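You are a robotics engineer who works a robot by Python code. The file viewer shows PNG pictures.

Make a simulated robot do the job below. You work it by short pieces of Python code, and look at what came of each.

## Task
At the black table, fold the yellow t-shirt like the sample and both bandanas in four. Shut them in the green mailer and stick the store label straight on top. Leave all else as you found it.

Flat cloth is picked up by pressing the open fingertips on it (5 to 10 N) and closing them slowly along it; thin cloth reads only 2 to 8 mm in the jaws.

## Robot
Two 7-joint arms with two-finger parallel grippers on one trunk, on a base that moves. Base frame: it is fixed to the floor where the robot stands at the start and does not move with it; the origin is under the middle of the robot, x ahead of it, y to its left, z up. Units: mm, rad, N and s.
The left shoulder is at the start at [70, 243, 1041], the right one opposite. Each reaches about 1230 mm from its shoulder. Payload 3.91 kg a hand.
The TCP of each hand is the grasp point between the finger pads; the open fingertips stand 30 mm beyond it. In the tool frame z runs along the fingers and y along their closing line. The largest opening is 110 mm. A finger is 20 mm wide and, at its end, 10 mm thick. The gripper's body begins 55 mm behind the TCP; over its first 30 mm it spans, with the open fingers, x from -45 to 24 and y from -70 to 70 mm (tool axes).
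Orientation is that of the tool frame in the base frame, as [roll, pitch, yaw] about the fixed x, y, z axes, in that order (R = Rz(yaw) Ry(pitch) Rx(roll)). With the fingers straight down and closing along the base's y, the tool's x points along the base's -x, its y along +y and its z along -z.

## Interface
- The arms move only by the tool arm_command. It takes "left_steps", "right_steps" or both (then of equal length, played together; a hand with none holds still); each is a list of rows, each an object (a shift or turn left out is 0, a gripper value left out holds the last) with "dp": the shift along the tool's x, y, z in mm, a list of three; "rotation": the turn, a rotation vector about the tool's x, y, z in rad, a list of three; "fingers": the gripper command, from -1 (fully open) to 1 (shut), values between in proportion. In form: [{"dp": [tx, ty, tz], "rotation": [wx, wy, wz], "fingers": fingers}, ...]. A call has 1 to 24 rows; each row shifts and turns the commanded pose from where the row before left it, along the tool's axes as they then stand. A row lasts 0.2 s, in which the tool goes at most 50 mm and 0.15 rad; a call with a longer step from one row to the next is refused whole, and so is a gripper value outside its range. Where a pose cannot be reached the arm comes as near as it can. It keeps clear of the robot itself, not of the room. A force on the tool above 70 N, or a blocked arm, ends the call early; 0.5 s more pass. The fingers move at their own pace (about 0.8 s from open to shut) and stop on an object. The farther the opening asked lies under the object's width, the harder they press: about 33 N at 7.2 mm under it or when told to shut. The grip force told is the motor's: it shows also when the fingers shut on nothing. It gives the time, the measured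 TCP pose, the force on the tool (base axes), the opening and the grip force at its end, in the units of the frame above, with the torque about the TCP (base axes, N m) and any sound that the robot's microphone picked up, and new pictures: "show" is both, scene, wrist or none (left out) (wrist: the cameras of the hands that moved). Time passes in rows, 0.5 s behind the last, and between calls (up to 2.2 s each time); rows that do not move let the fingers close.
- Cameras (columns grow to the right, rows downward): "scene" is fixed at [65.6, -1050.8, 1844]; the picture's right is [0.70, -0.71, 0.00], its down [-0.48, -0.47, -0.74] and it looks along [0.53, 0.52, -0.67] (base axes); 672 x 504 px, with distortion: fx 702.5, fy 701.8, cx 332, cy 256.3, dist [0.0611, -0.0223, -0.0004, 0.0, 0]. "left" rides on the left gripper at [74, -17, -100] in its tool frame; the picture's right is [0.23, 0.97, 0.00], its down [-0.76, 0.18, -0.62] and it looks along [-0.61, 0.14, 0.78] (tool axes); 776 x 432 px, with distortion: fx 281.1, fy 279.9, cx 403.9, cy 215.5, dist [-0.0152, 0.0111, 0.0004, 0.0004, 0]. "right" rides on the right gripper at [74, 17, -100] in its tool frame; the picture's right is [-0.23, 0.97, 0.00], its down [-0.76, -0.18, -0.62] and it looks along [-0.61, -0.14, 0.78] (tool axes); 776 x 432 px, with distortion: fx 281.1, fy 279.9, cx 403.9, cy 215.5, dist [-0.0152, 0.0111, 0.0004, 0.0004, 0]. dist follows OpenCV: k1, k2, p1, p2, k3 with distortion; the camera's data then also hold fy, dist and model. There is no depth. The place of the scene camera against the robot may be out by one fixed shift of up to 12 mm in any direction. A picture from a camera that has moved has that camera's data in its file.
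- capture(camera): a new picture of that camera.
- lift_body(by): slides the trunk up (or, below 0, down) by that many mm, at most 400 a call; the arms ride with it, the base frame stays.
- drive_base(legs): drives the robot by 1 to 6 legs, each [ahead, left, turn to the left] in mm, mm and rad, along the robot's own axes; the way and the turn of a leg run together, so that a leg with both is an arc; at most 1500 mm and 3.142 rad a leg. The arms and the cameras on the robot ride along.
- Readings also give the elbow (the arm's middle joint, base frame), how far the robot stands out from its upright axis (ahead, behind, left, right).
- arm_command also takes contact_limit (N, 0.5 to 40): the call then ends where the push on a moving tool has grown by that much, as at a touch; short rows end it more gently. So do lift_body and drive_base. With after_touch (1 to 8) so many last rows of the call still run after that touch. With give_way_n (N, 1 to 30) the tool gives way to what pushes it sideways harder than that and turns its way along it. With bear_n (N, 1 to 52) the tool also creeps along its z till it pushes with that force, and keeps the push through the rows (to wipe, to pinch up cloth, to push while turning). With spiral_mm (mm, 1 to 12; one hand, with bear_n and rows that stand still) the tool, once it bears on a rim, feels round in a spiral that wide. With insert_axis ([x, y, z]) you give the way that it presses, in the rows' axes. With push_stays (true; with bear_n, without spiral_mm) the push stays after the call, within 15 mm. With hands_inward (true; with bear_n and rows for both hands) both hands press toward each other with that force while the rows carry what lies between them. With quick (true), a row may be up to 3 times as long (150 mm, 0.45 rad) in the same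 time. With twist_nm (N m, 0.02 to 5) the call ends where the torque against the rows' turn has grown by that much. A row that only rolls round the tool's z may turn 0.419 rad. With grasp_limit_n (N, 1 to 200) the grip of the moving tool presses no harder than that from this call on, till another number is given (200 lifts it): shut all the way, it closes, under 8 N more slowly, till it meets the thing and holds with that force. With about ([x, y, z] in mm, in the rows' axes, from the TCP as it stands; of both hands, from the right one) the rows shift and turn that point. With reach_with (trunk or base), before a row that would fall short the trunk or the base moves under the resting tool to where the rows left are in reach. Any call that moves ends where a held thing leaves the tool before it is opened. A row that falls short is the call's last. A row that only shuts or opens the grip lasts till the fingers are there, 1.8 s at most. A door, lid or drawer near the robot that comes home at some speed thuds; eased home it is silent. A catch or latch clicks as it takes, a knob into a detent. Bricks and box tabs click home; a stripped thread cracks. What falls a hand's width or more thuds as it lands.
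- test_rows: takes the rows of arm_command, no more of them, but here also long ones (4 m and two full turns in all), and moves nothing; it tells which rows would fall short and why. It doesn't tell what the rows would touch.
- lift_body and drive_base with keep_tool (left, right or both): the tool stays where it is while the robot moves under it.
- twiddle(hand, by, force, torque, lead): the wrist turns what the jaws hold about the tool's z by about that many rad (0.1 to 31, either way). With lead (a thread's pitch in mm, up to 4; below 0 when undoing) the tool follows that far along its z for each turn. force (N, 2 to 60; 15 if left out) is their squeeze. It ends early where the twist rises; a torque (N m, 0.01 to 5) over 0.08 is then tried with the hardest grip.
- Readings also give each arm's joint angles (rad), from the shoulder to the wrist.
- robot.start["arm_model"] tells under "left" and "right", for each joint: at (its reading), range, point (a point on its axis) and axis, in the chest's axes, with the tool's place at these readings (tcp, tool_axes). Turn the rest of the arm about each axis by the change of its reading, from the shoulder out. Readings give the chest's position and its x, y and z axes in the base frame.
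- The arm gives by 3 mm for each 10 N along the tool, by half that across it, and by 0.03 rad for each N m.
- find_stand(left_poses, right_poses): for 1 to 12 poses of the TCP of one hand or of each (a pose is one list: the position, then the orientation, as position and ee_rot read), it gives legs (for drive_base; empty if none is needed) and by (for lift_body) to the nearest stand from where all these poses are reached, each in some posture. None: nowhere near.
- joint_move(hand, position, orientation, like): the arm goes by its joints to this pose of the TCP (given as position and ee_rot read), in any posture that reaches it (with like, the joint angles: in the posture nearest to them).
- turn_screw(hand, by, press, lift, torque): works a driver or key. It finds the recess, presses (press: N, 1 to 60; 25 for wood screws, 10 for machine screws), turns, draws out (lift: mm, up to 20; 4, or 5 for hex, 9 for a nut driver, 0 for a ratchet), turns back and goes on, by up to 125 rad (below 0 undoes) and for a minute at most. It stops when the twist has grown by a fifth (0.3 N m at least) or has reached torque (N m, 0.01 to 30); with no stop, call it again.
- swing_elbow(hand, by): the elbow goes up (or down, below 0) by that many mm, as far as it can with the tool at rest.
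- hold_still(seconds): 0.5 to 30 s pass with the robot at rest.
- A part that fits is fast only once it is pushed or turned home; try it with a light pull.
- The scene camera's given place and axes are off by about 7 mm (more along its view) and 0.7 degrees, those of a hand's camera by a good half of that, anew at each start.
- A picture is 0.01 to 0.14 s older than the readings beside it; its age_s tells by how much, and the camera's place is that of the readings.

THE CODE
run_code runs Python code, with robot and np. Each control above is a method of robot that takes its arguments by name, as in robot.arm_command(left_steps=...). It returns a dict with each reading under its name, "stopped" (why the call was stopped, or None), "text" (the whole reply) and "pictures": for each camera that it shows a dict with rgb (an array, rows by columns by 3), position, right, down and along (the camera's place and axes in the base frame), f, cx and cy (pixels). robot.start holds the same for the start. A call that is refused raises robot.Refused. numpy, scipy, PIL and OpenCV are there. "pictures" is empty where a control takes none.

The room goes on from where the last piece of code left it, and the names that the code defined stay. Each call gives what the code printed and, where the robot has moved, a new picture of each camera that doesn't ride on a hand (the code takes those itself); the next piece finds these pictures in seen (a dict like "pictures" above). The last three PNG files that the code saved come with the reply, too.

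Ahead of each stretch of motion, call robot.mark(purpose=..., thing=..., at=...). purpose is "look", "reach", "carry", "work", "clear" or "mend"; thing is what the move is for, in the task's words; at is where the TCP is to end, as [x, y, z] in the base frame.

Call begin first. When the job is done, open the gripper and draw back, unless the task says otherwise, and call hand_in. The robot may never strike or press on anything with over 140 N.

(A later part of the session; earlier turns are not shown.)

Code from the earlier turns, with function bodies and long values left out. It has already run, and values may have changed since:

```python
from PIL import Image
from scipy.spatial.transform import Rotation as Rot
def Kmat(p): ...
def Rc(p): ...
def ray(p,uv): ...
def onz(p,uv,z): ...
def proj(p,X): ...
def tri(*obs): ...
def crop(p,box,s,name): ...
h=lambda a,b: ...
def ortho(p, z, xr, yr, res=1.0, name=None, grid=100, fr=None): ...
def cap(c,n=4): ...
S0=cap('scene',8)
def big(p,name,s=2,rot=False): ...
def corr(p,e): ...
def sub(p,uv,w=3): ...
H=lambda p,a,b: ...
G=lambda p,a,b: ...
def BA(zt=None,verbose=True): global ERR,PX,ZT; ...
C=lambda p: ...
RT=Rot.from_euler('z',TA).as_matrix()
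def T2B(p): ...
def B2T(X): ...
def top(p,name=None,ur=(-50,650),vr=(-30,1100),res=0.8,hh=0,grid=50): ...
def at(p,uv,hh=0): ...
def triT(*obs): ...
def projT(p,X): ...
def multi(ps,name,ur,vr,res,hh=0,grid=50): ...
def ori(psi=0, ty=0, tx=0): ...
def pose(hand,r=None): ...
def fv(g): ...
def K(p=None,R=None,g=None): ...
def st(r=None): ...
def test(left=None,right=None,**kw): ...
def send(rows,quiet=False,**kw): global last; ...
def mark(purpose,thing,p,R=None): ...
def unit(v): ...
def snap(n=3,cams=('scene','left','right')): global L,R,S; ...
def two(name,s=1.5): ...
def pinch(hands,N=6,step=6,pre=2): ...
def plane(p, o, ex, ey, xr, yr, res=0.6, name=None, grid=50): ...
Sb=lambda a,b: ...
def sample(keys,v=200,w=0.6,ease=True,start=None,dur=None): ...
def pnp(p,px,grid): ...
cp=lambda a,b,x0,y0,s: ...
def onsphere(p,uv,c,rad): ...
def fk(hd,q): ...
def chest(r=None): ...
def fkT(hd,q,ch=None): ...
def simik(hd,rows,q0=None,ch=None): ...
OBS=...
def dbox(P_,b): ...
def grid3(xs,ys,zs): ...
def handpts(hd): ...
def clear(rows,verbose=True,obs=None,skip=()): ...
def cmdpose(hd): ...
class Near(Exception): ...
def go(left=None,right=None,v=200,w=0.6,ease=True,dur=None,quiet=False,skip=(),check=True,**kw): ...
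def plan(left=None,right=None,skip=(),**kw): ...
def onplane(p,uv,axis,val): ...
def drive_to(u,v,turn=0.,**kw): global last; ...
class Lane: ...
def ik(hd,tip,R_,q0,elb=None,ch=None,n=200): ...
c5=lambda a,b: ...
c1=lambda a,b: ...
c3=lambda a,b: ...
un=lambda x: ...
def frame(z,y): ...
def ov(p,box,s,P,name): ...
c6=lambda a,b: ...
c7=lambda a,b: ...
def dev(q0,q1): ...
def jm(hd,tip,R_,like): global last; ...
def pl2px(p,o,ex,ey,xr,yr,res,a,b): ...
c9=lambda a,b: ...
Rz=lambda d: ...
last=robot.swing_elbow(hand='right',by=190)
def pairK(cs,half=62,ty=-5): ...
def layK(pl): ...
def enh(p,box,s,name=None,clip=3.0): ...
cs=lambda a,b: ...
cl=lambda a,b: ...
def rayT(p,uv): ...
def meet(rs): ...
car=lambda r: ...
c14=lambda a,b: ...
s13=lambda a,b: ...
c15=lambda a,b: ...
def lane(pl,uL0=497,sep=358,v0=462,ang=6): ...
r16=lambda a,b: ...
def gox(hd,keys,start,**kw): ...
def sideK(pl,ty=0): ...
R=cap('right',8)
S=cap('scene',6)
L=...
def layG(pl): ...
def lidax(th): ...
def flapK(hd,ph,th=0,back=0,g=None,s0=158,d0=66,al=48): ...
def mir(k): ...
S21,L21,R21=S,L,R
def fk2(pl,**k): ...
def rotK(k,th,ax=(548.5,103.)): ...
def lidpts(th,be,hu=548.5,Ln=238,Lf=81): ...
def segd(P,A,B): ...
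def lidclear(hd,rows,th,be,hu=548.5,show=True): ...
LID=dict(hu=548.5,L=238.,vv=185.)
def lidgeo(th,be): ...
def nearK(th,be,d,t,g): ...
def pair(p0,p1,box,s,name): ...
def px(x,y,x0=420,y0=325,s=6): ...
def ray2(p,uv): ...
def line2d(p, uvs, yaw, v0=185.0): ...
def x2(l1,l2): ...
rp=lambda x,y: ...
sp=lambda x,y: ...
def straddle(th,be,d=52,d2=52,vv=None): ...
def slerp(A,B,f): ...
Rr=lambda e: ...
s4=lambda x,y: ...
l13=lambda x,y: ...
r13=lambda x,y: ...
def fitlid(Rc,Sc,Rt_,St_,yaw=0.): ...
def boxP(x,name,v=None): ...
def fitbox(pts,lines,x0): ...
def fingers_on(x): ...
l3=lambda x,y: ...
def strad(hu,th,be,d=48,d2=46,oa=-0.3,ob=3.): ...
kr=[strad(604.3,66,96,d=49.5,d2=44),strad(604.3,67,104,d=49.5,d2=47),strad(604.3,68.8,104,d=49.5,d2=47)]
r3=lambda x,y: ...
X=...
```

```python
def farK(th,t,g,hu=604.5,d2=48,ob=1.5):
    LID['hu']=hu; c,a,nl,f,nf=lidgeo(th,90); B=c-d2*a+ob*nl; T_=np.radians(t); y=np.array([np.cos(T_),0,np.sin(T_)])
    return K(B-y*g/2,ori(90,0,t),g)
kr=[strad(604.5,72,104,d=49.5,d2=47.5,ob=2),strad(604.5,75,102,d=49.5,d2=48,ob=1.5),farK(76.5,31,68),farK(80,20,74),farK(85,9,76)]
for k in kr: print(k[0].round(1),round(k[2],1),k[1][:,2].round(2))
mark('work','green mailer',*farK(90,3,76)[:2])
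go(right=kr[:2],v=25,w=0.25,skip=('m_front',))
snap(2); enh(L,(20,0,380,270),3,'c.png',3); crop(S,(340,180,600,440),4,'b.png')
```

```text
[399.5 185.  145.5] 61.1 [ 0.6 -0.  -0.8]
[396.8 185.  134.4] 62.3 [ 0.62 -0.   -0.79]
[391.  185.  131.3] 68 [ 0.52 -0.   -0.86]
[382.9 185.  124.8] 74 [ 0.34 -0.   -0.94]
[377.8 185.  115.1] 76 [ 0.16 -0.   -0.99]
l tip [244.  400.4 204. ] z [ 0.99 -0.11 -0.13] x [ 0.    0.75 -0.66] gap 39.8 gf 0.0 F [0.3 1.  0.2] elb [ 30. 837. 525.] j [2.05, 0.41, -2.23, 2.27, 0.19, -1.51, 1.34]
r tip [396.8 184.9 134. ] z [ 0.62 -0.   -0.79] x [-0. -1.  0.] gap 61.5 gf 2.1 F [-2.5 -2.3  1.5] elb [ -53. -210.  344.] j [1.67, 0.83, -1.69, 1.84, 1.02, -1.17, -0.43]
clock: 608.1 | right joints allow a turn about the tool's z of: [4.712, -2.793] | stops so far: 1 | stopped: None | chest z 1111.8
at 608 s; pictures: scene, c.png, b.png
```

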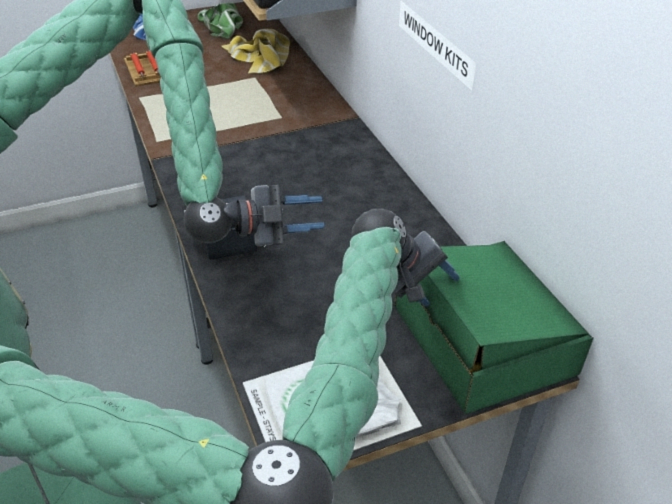

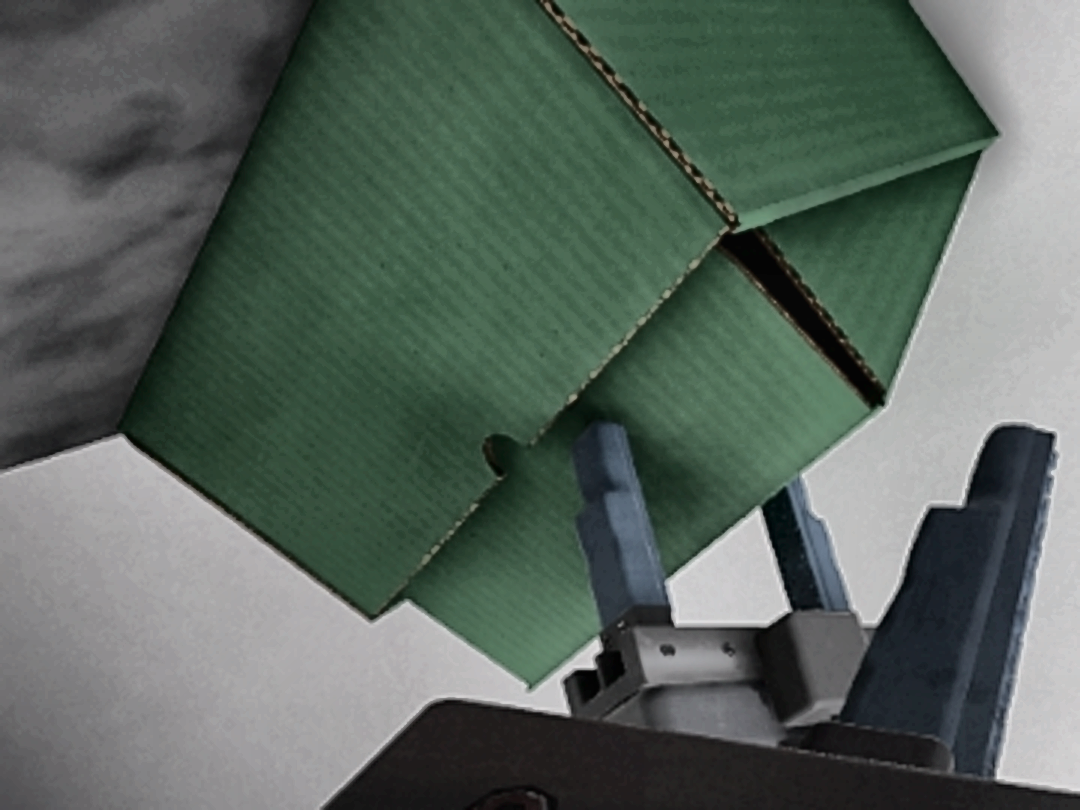

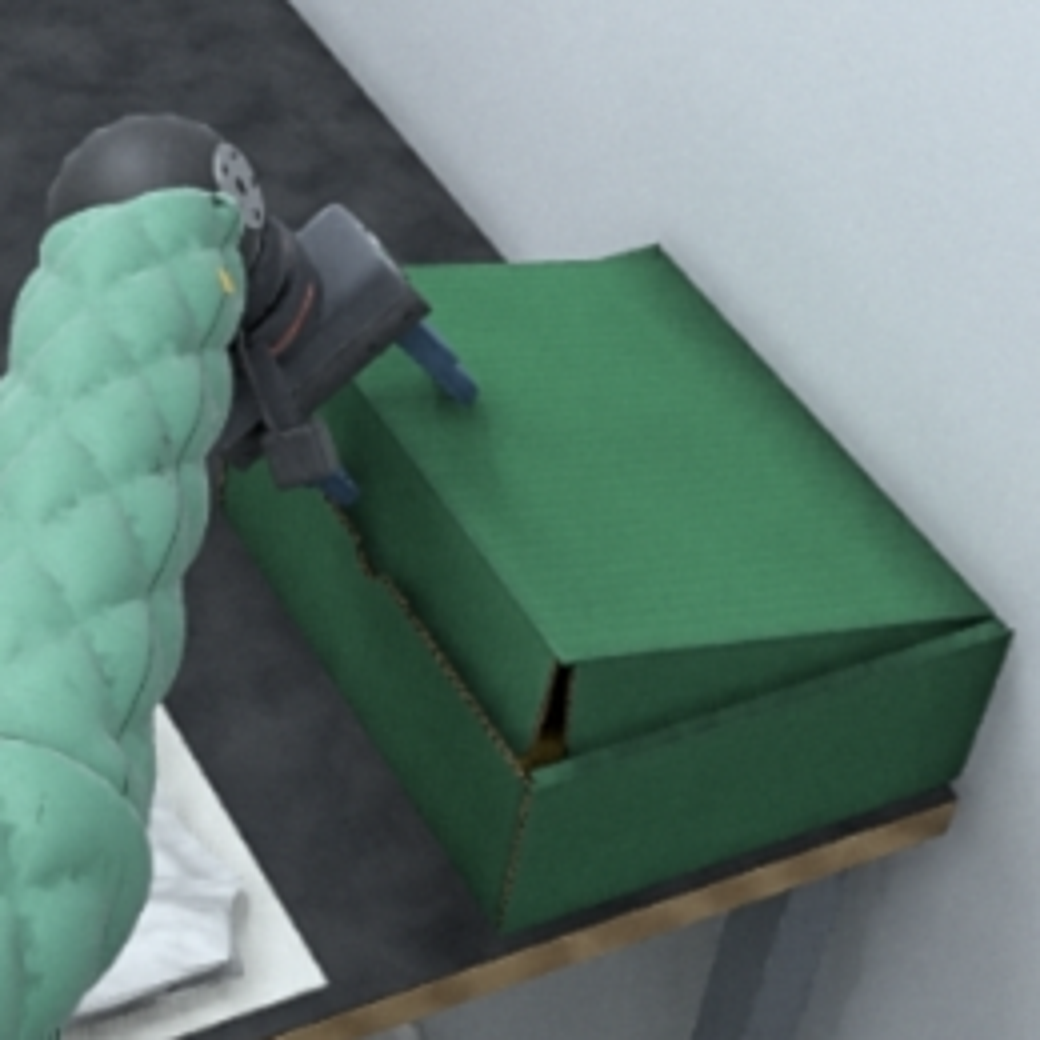

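```python
go(right=kr[2:],v=45,w=0.4,skip=('m_front',))
k=farK(90,4,76); k[0][2]-=7
go(right=[k],v=15,ease=False,skip=('m_front',),contact_limit=9)
print(last['text'].split('\n')[-3:])
snap(3); enh(L,(20,0,380,270),3,'c.png',3); crop(S,(340,180,600,440),4,'b.png'); enh(R,(100,0,660,300),2,'a.png',2)
```

```text
l tip [244.3 400.1 203.6] z [ 0.98 -0.12 -0.13] x [ 0.    0.75 -0.66] gap 39.8 gf 0.0 F [0.2 0.7 0. ] elb [ 29. 838. 524.] j [2.06, 0.41, -2.23, 2.27, 0.19, -1.51, 1.34]
r tip [378.6 185.6 114.2] z [ 0.16  0.   -0.99] x [-0. -1. -0.] gap 74.0 gf 0.1 F [ 0.  -0.3  0.7] elb [ -20. -171.  353.] j [1.69, 0.74, -1.68, 1.62, 1.52, -1.43, -0.69]
clock: 610.1 | right joints allow a turn about the tool's z of: [3.665, -2.269] | stops so far: 1 | stopped: None | chest z 1110.0
l tip [243.9 400.4 204. ] z [ 0.99 -0.11 -0.13] x [ 0.    0.75 -0.66] gap 39.8 gf 0.1 F [0.3 1.1 0.4] elb [ 29. 838. 524.] j [2.06, 0.41, -2.23, 2.27, 0.19, -1.51, 1.34]
r tip [376.5 184.3  95.8] z [ 0.07 -0.   -1.  ] x [ 0. -1.  0.] gap 76.6 gf 0.1 F [-0.8  0.3  2.5] elb [ -10. -161.  348.] j [1.68, 0.71, -1.69, 1.57, 1.58, -1.47, -0.73]
clock: 612.0 | right joints allow a turn about the tool's z of: [3.665, -2.269] | stops so far: 1 | stopped: None | chest z 1110.3
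['chest position: [131.2, 22.9, 1110.3]', 'chest axes: [[0.9175, -0.3976, -0.01], [0.3976, 0.9176, 0.0012], [0.0087, -0.0051, 0.9999]]', 'stops so far: 1']
at 612 s; pictures: scene, c.png, b.png, a.png
```

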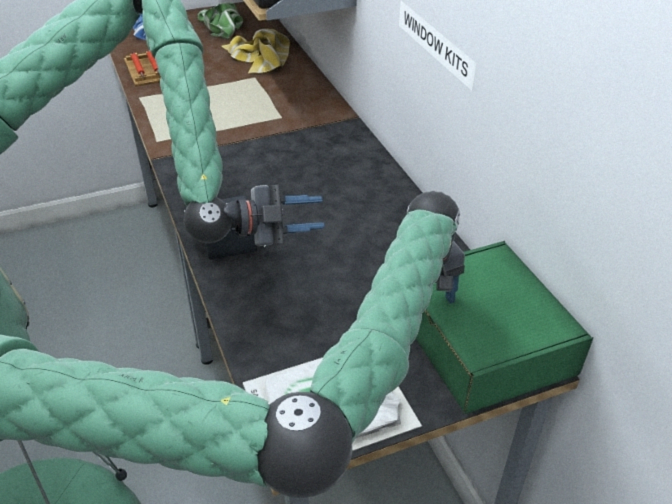

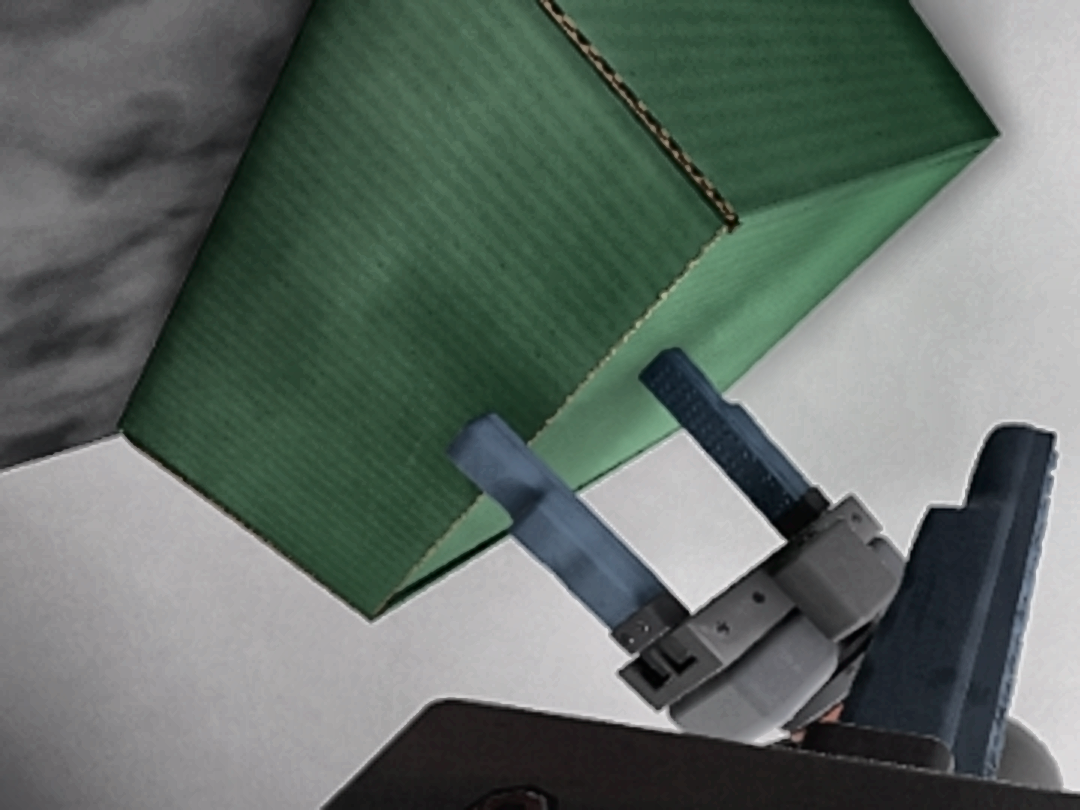

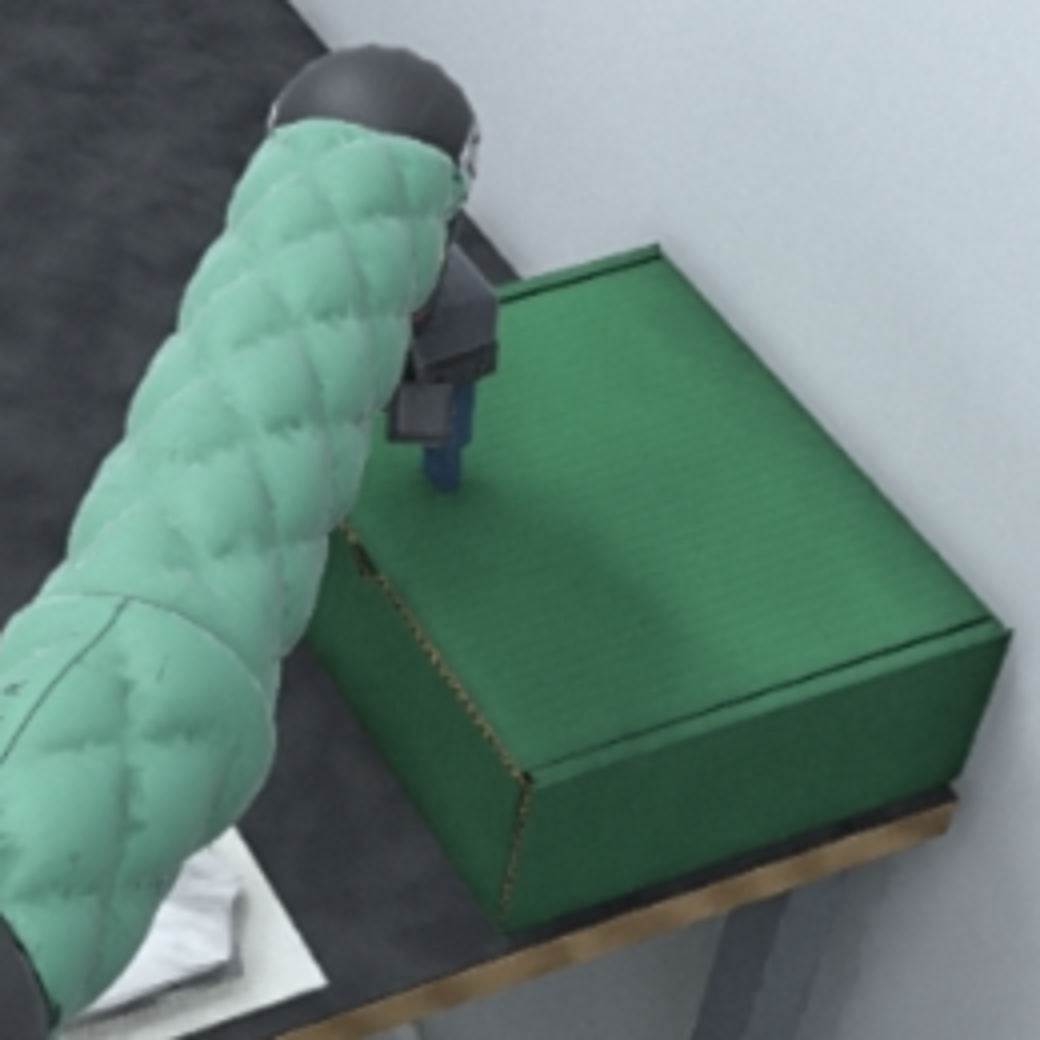

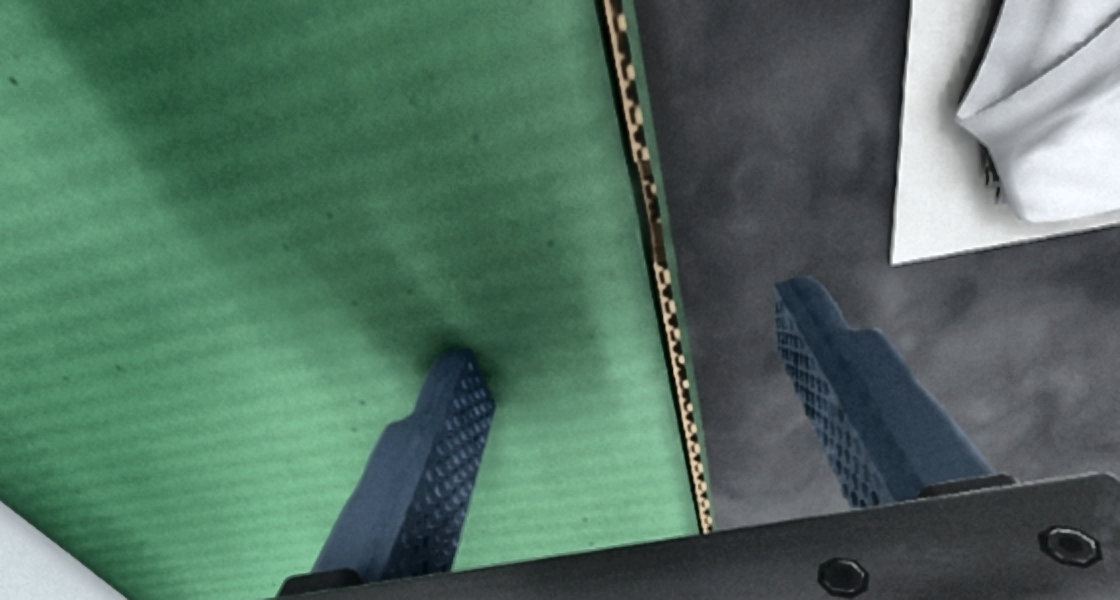

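```python
p,R_=pose('right')
mark('work','green mailer',p+[-48,5,0],R_)
go(right=[K(p,R_),K(p+[-48,5,0],R_)],v=35,dur=[0.7,0],check=False,bear_n=6)
snap(3); enh(L,(0,0,400,290),3,'c.png',3); crop(S,(340,180,600,440),4,'b.png'); enh(R,(100,0,660,300),2,'a.png',2)
```

```text
l tip [244.2 400.3 203.7] z [ 0.99 -0.11 -0.13] x [ 0.    0.75 -0.66] gap 39.8 gf 0.1 F [0.4 0.9 0.4] elb [ 29. 838. 524.] j [2.06, 0.41, -2.23, 2.27, 0.19, -1.51, 1.34]
r tip [330.5 189.6  90.2] z [ 0.08 -0.   -1.  ] x [-0. -1.  0.] gap 75.1 gf 2.3 F [ 4.1 -1.7  7.9] elb [ -29. -183.  342.] j [1.67, 0.77, -1.68, 1.71, 1.56, -1.47, -0.64]
clock: 614.9 | right joints allow a turn about the tool's z of: [3.665, -2.269] | stops so far: 1 | stopped: None | chest z 1110.2
at 615 s; pictures: scene, c.png, b.png, a.png
```

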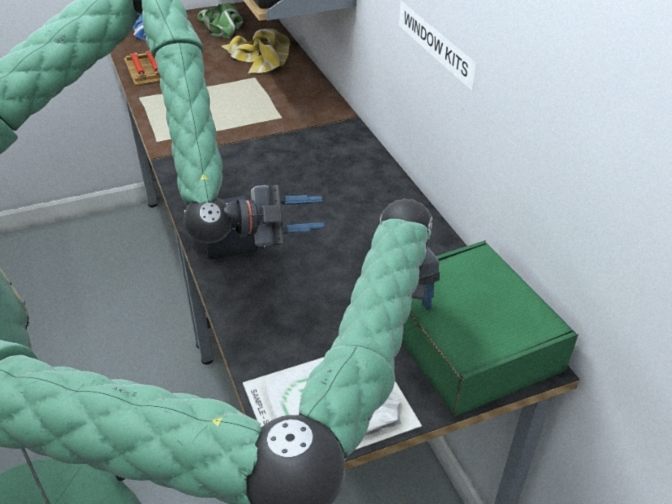

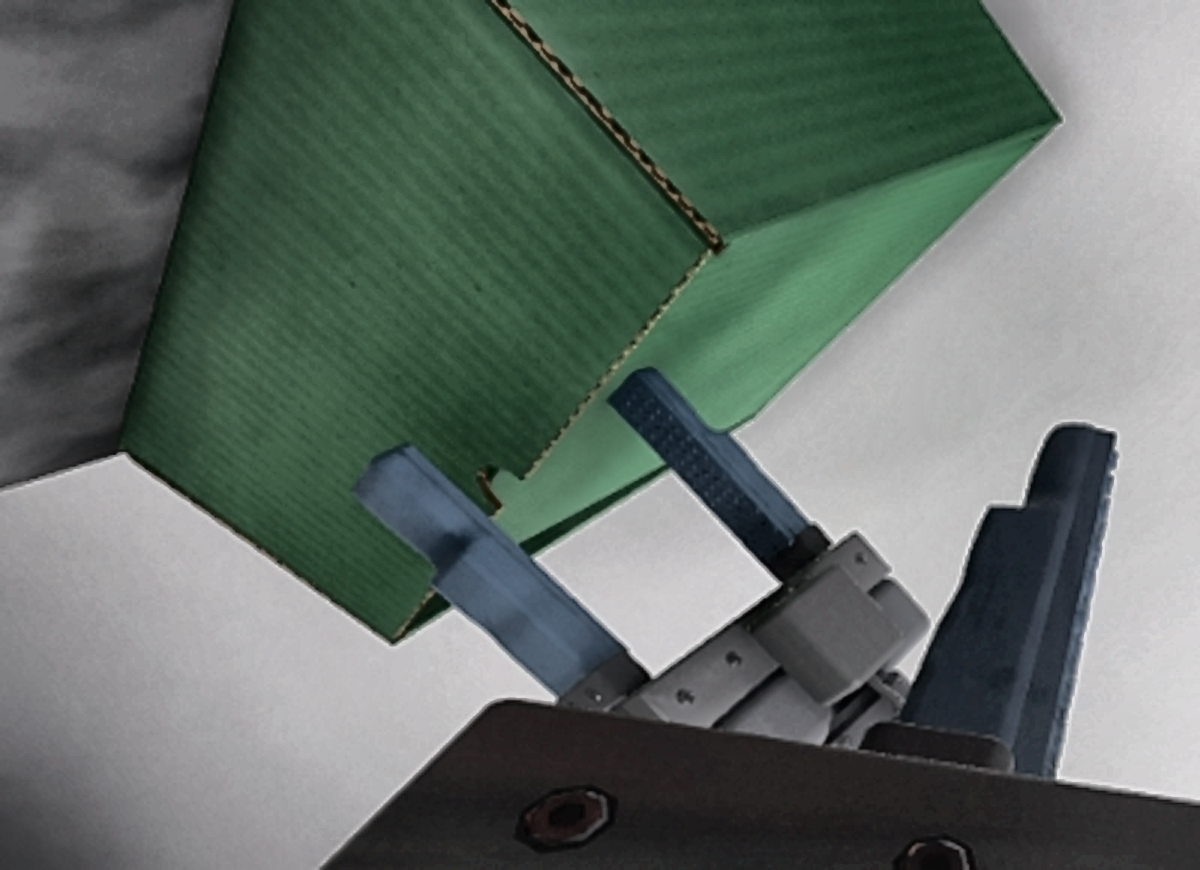

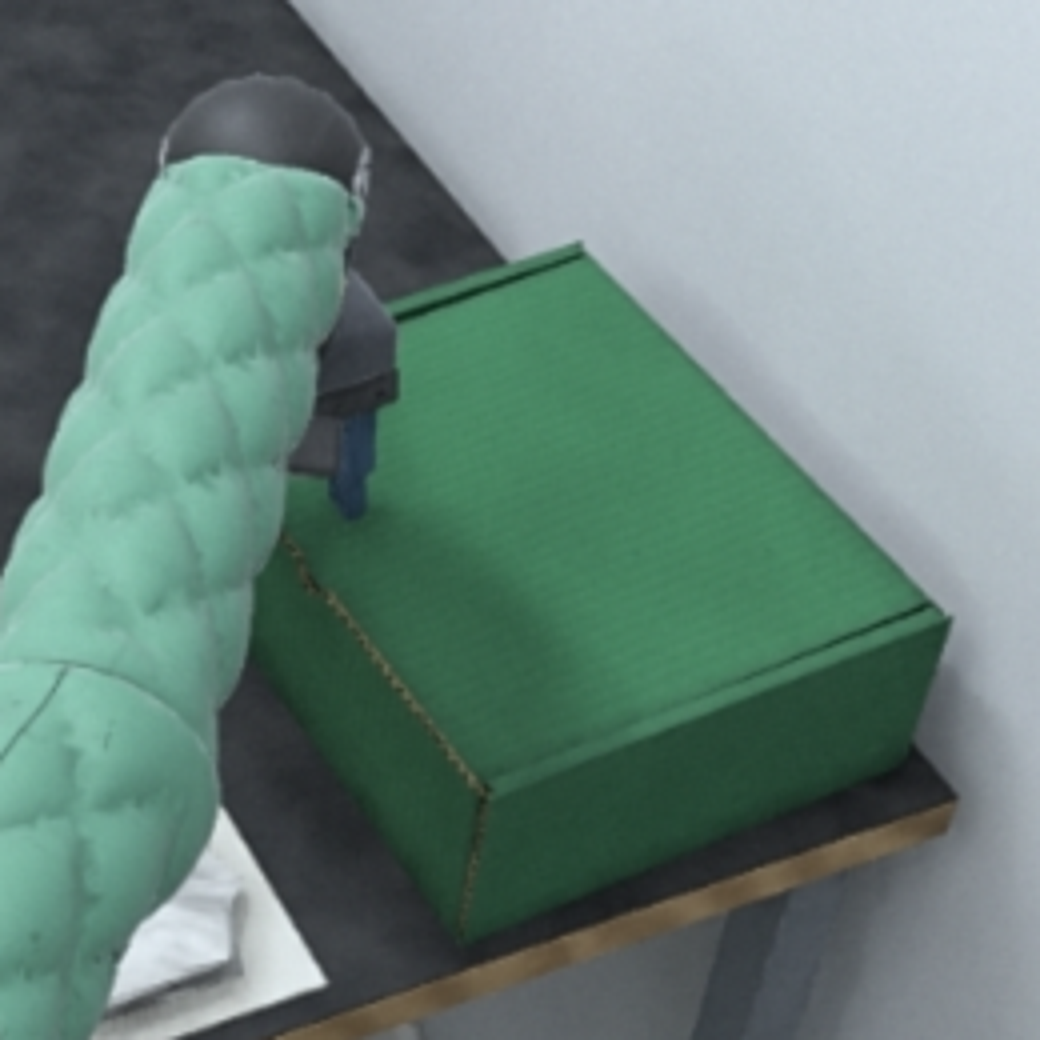

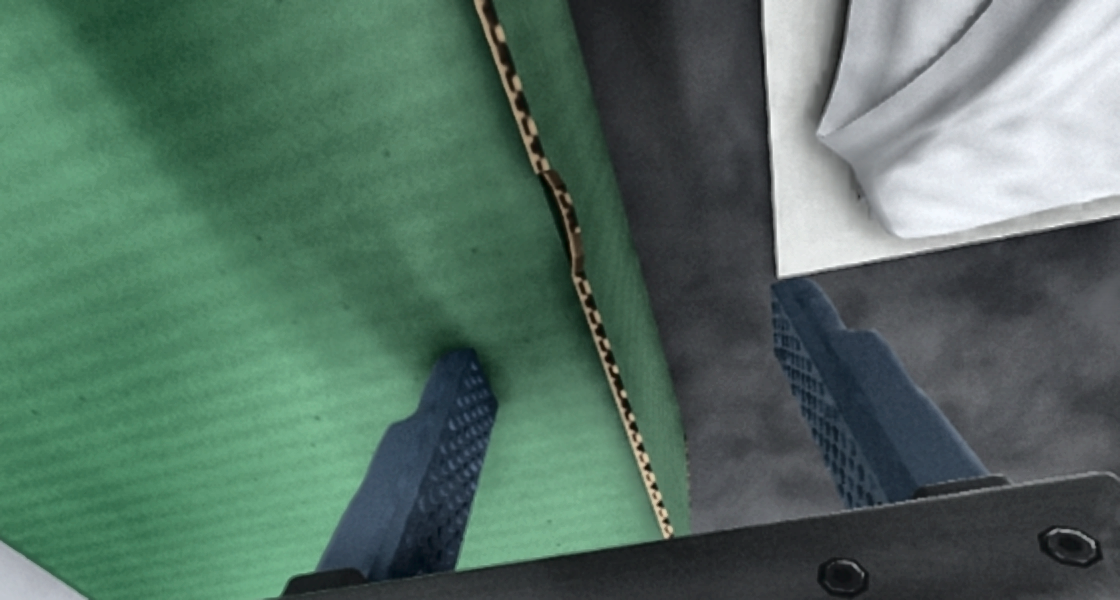

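```python
print(robot.find_stand(left_poses=[[*T2B(np.array([-20,642,80.])-30*ori(-96,0,-82)[:,2]).tolist(),*Rot.from_matrix(RT@ori(-96,0,-82)).as_euler('xyz').tolist()]]))
crop(S0,(175,190,265,265),10,'a.png'); crop(S21,(175,190,265,265),10,'b.png')
```

```text
{'stopped': None, 'text': 'legs: []\nby: 200.0', 'legs': [], 'by': 200.0, 'pictures': {}}
at 615 s; pictures: scene, a.png, b.png
```

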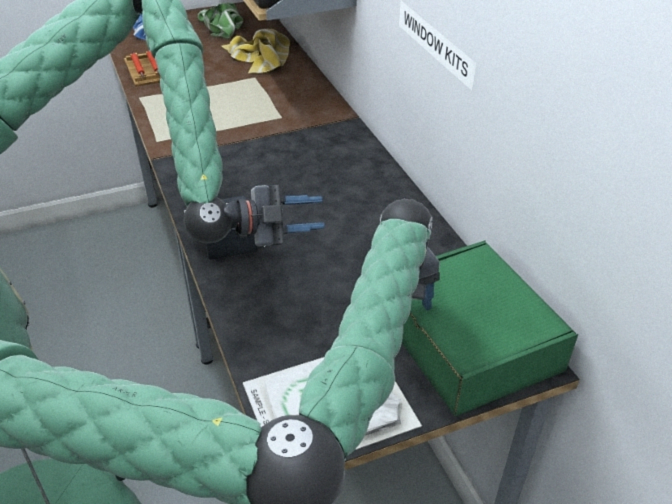

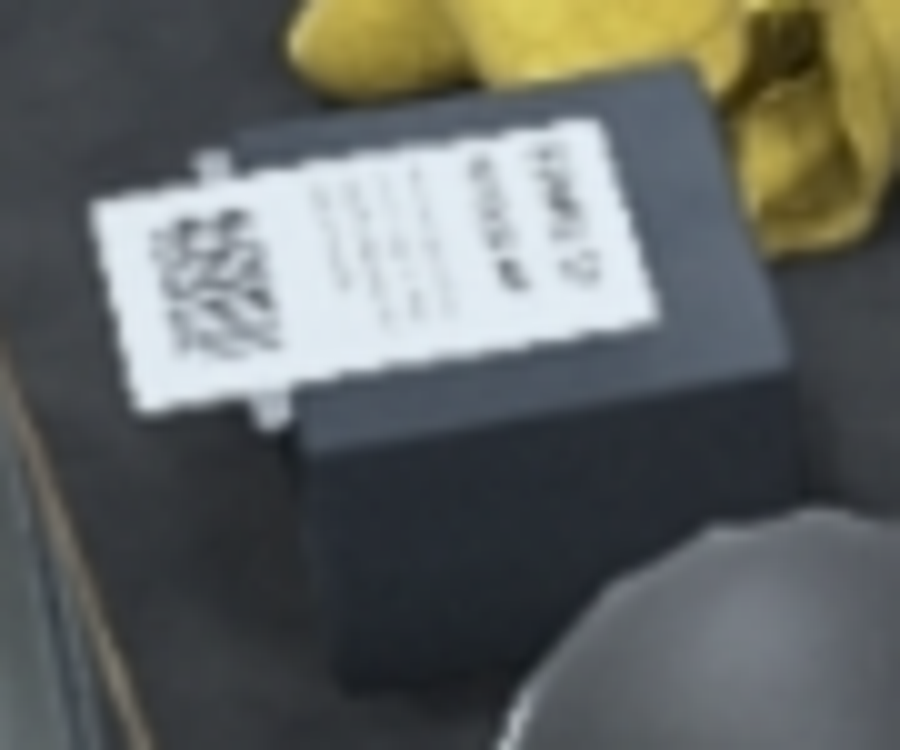

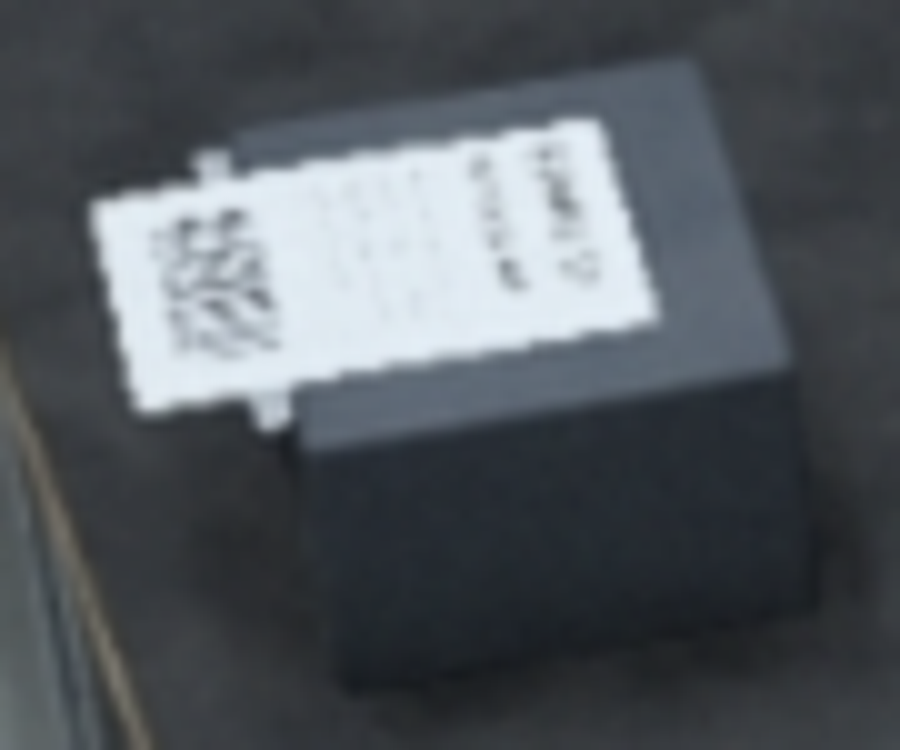

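```python
c0,Rc0=chest()
def simpath(hd,keys,dz,du=0):
    ch=(c0+np.array([du,0,dz]),Rc0); p,R_=pose(hd)
    pre=[{'dp':(R_.T@np.array([-du/10,0,-dz/10])).tolist()}]*10
    rows,_=sample({hd:keys}); sol=simik(hd,pre+rows[hd],ch=ch)
    for i in list(range(9,len(sol),4))+[len(sol)-1]:
        q,pts=sol[i]; print(i-9,q.round(2),'elb',pts[3].round(),'tip',(fkT(hd,q,ch)[0]+30*fkT(hd,q,ch)[1][:,2]).round())
gam=8
lab=[K([110,480,165],ori(-96,0,-78),40),K([-15,600,105],ori(-96,0,-90+gam),40),K([-25,644,82],ori(-96,0,-90+gam),36),K([33,637,76],ori(-96,0,-90+gam),36),K([20,637,130],ori(-96,0,-85)),K([150,400,170],ori(-90,0,-75)),K([410,170,120],ori(-86,0,-70))]
for dz in(200,260): print(dz); simpath('left',lab,dz)
print('back'); simpath('left',lab,0,-180)
```

```text
200
0 [ 1.76  0.3  -2.39  2.12 -0.07 -1.62  1.48] elb [ 92. 785. 578.] tip [239. 402. 209.]
4 [ 1.83  0.23 -2.53  2.26 -0.02 -1.72  1.25] elb [ 93. 754. 612.] tip [171. 436. 193.]
8 [ 1.68  0.39 -2.56  2.41 -0.22 -1.88  0.8 ] elb [ 82. 835. 531.] tip [ 81. 500. 163.]
12 [ 1.35  0.77 -2.56  2.47 -0.79 -1.87  0.53] elb [ -38. 1011.  388.] tip [-19. 602. 111.]
16 [ 1.39  0.92 -2.53  2.43 -0.84 -1.7   0.54] elb [ -90. 1068.  414.] tip [ 18. 640. 120.]
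20 [ 1.41  0.75 -2.32  2.47 -0.52 -1.79  0.45] elb [ -21. 1000.  412.] tip [ 56. 556. 165.]
24 [ 1.38  0.46 -2.03  2.24 -0.14 -1.81  0.39] elb [ 60. 859. 394.] tip [147. 402. 176.]
28 [ 1.37  0.28 -1.92  1.94  0.   -1.69  0.35] elb [ 88. 764. 386.] tip [242. 298. 168.]
32 [ 1.34  0.09 -1.86  1.54  0.09 -1.49  0.3 ] elb [ 96. 664. 372.] tip [358. 205. 142.]
34 [ 1.33  0.01 -1.85  1.36  0.11 -1.39  0.28] elb [ 93. 621. 364.] tip [407. 174. 127.]
260
0 [ 1.67  0.27 -2.43  2.05 -0.13 -1.63  1.51] elb [100. 770. 592.] tip [239. 402. 209.]
4 [ 1.71  0.23 -2.55  2.18 -0.1  -1.74  1.24] elb [102. 751. 610.] tip [171. 436. 193.]
8 [ 1.55  0.4  -2.55  2.32 -0.32 -1.87  0.78] elb [ 78. 843. 525.] tip [ 81. 500. 163.]
12 [ 1.26  0.73 -2.55  2.35 -0.82 -1.86  0.58] elb [-39. 997. 410.] tip [-19. 601. 111.]
16 [ 1.3   0.86 -2.52  2.32 -0.87 -1.72  0.6 ] elb [ -77. 1047.  438.] tip [ 18. 640. 120.]
20 [ 1.32  0.72 -2.34  2.37 -0.59 -1.78  0.49] elb [-22. 988. 435.] tip [ 57. 556. 165.]
24 [ 1.3   0.44 -2.07  2.16 -0.22 -1.78  0.42] elb [ 52. 853. 414.] tip [147. 402. 176.]
28 [ 1.29  0.26 -1.95  1.87 -0.07 -1.66  0.38] elb [ 79. 758. 407.] tip [243. 297. 168.]
32 [ 1.27  0.07 -1.88  1.47  0.02 -1.45  0.33] elb [ 85. 655. 394.] tip [359. 205. 142.]
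34 [ 1.25 -0.01 -1.87  1.27  0.05 -1.35  0.31] elb [ 80. 609. 387.] tip [407. 174. 127.]
back
0 [ 2.01  0.38 -2.25  1.88  0.16 -1.17  1.3 ] elb [-132.  825.  500.] tip [237. 403. 210.]
4 [ 2.14  0.37 -2.4   2.06  0.19 -1.22  1.06] elb [-159.  825.  557.] tip [170. 437. 194.]
8 [ 2.22  0.41 -2.55  2.28  0.12 -1.33  0.86] elb [-185.  847.  584.] tip [ 79. 501. 164.]
12 [ 2.02  0.78 -2.56  2.48 -0.25 -1.49  0.64] elb [-233. 1018.  451.] tip [-20. 602. 112.]
16 [ 2.02  0.92 -2.52  2.42 -0.31 -1.34  0.58] elb [-278. 1068.  427.] tip [ 17. 640. 121.]
20 [ 2.04  0.71 -2.36  2.36  0.02 -1.41  0.56] elb [-213.  985.  474.] tip [ 55. 556. 166.]
24 [ 1.98  0.39 -2.17  2.05  0.35 -1.39  0.52] elb [-129.  830.  487.] tip [145. 403. 177.]
28 [ 1.9   0.19 -2.11  1.71  0.47 -1.28  0.45] elb [-93. 721. 460.] tip [241. 298. 169.]
32 [ 1.78 -0.03 -2.09  1.23  0.58 -1.11  0.3 ] elb [-78. 600. 397.] tip [357. 205. 143.]
34 [ 1.71 -0.14 -2.08  0.98  0.62 -1.01  0.21] elb [-81. 545. 359.] tip [405. 174. 128.]
at 615 s; pictures: none, as the robot has not moved
```

```python
mark('clear','green mailer',pose('right')[0]+[0,0,250],pose('right')[1])
last=robot.lift_body(by=250,keep_tool='left'); st()
snap(3); two('a.png',1.3); crop(S,(340,180,600,440),4,'b.png')
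```

```text
l tip [243.9 400.4 203.6] z [ 0.99 -0.11 -0.13] x [ 0.    0.76 -0.65] gap 39.8 gf 0.0 F [0.2 0.8 0.3] elb [ 95. 773. 590.] j [1.69, 0.28, -2.42, 2.07, -0.12, -1.64, 1.5]
r tip [329.3 188.5 337.1] z [ 0.07 -0.   -1.  ] x [-0. -1.  0.] gap 74.4 gf 0.1 F [-0.2 -0.4 -0.1] elb [ -29. -185.  591.] j [1.67, 0.77, -1.68, 1.71, 1.57, -1.47, -0.64]
clock: 619.2 | stops so far: 1 | stopped: None | chest z 1359.0
at 619 s; pictures: scene, a.png, b.png
```

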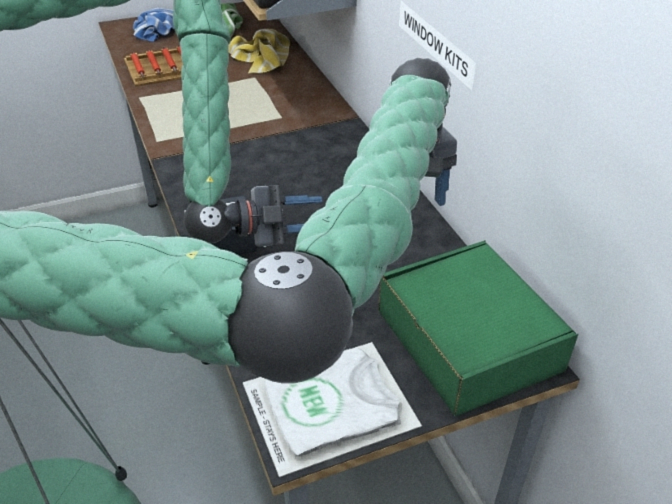

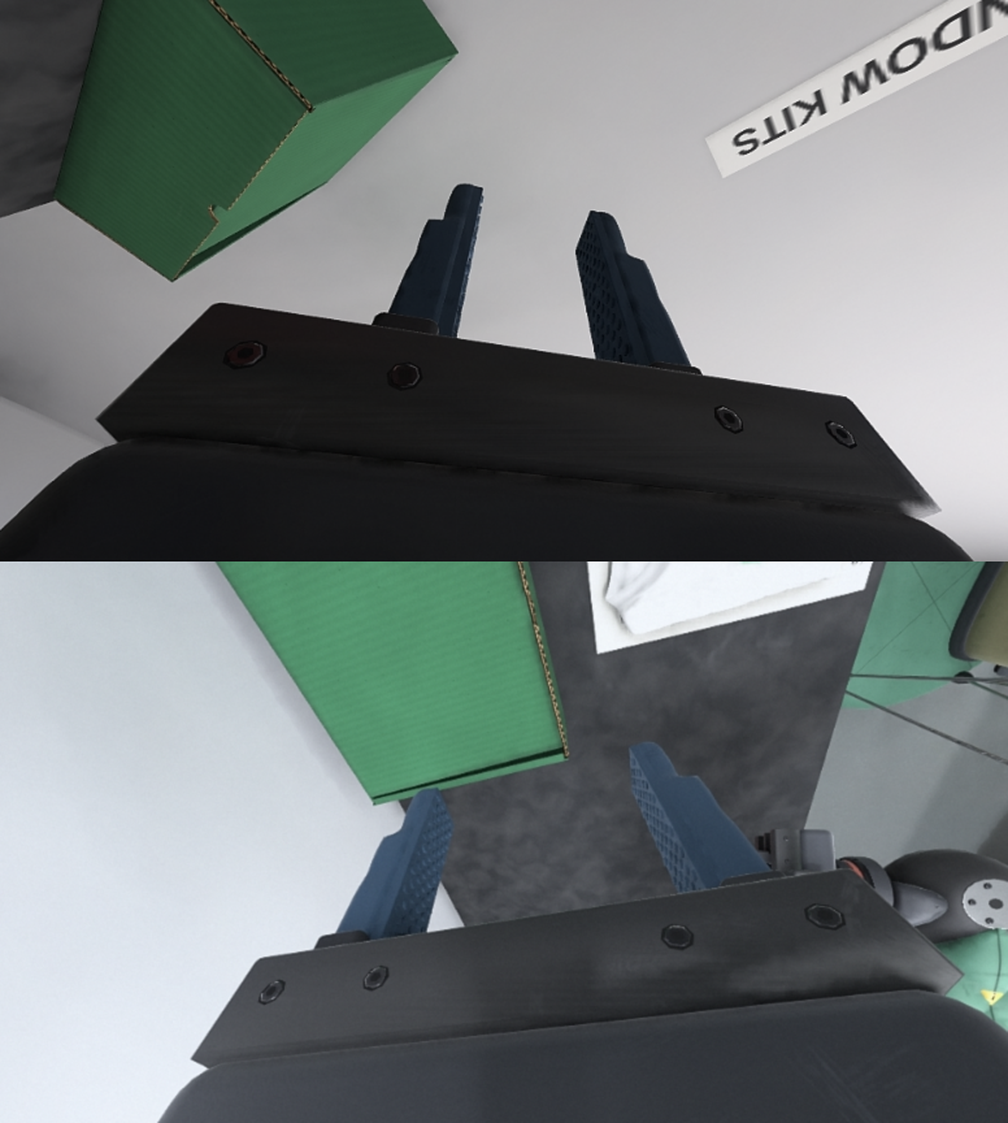

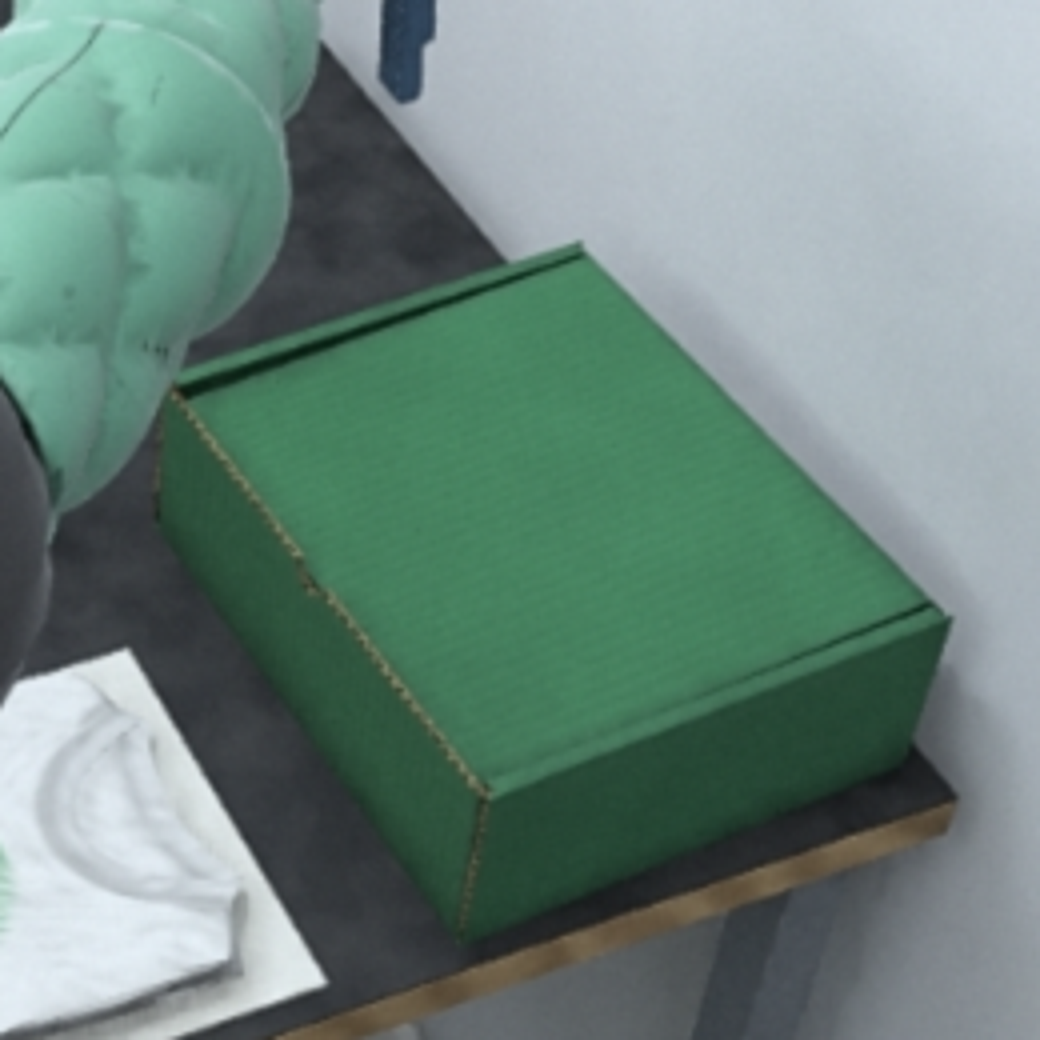

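```python
S22,L22,R22=cap('scene',8),L,cap('right',6)
X=fitbox([(S22,'frt',s4(488,797)),(S22,'frb',s4(463,945)),(S22,'rrt',s4(953,620)),(S22,'rrb',s4(908,768)),(S22,'rlt',s4(581,240)),(S22,'flb',s4(157,515)),(R22,'flt',r13(568,757)),(R22,'rlt',r13(373,804))],[],[25,0,4,92,90])
for n in('frt','flt','rrt','rlt'): print(n,boxP(X,n).round(1))
for k in('m_front','m_left','m_right'): OBS.pop(k)
OBS['mailer']=([322,10,0],[592,315,104])
kl=[K([130,545,195],ori(-96,0,-76),40),K([10,632,150],ori(-96,0,-80),38),K([-28,645,86],ori(-96,0,-82),36)]
if plan(kl):
    mark('reach','store label',np.array([33,637,76.]),ori(-96,0,-82))
    go(kl,v=170,w=0.6)
    snap(5); Image.fromarray(L['rgb']).resize((1552,864),Image.LANCZOS).save('a.png'); crop(S,(130,150,290,280),6,'b.png')
```

```text
fit [25.7  0.3  3.4 92.  90. ] res [ 0.3  1.2 -0.4  0.7  0.4 -0.4 -1.  -0.6  0.7  0.8 -0.   2.7 -0.3  1.6  0.1  0.6]
frt [344.5   8.2 103. ]
flt [327.3 294.7 103. ]
rrt [589.1  22.9 103. ]
rlt [571.9 309.4 103. ]
near: {} end q/elbow/min elbow h: {'left': ([1.23, 0.87, -2.56, 2.36, -0.93, -1.77, 0.58], [-90.0, 1052.0, 404.0], 404)}
13 rows: every row is in reach
l tip [-28.3 644.4  85.1] z [ 0.99 -0.1  -0.14] x [ 0.1  1.  -0. ] gap 36.8 gf 0.1 F [-0.1  0.8  0.2] elb [-214. 1106.  353.] j [0.87, 1.05, -2.12, 2.34, -1.04, -1.53, 0.42]
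r tip [329.  190.8 337.8] z [ 0.07 -0.   -1.  ] x [-0. -1.  0.] gap 74.4 gf 0.0 F [-0.2 -0.4  0. ] elb [ -29. -183.  592.] j [1.66, 0.77, -1.68, 1.7, 1.57, -1.47, -0.64]
clock: 623.1 | left joints allow a turn about the tool's z of: [3.491, -2.618] | stops so far: 1 | stopped: None | chest z 1361.5
at 623 s; pictures: scene, a.png, b.png
```

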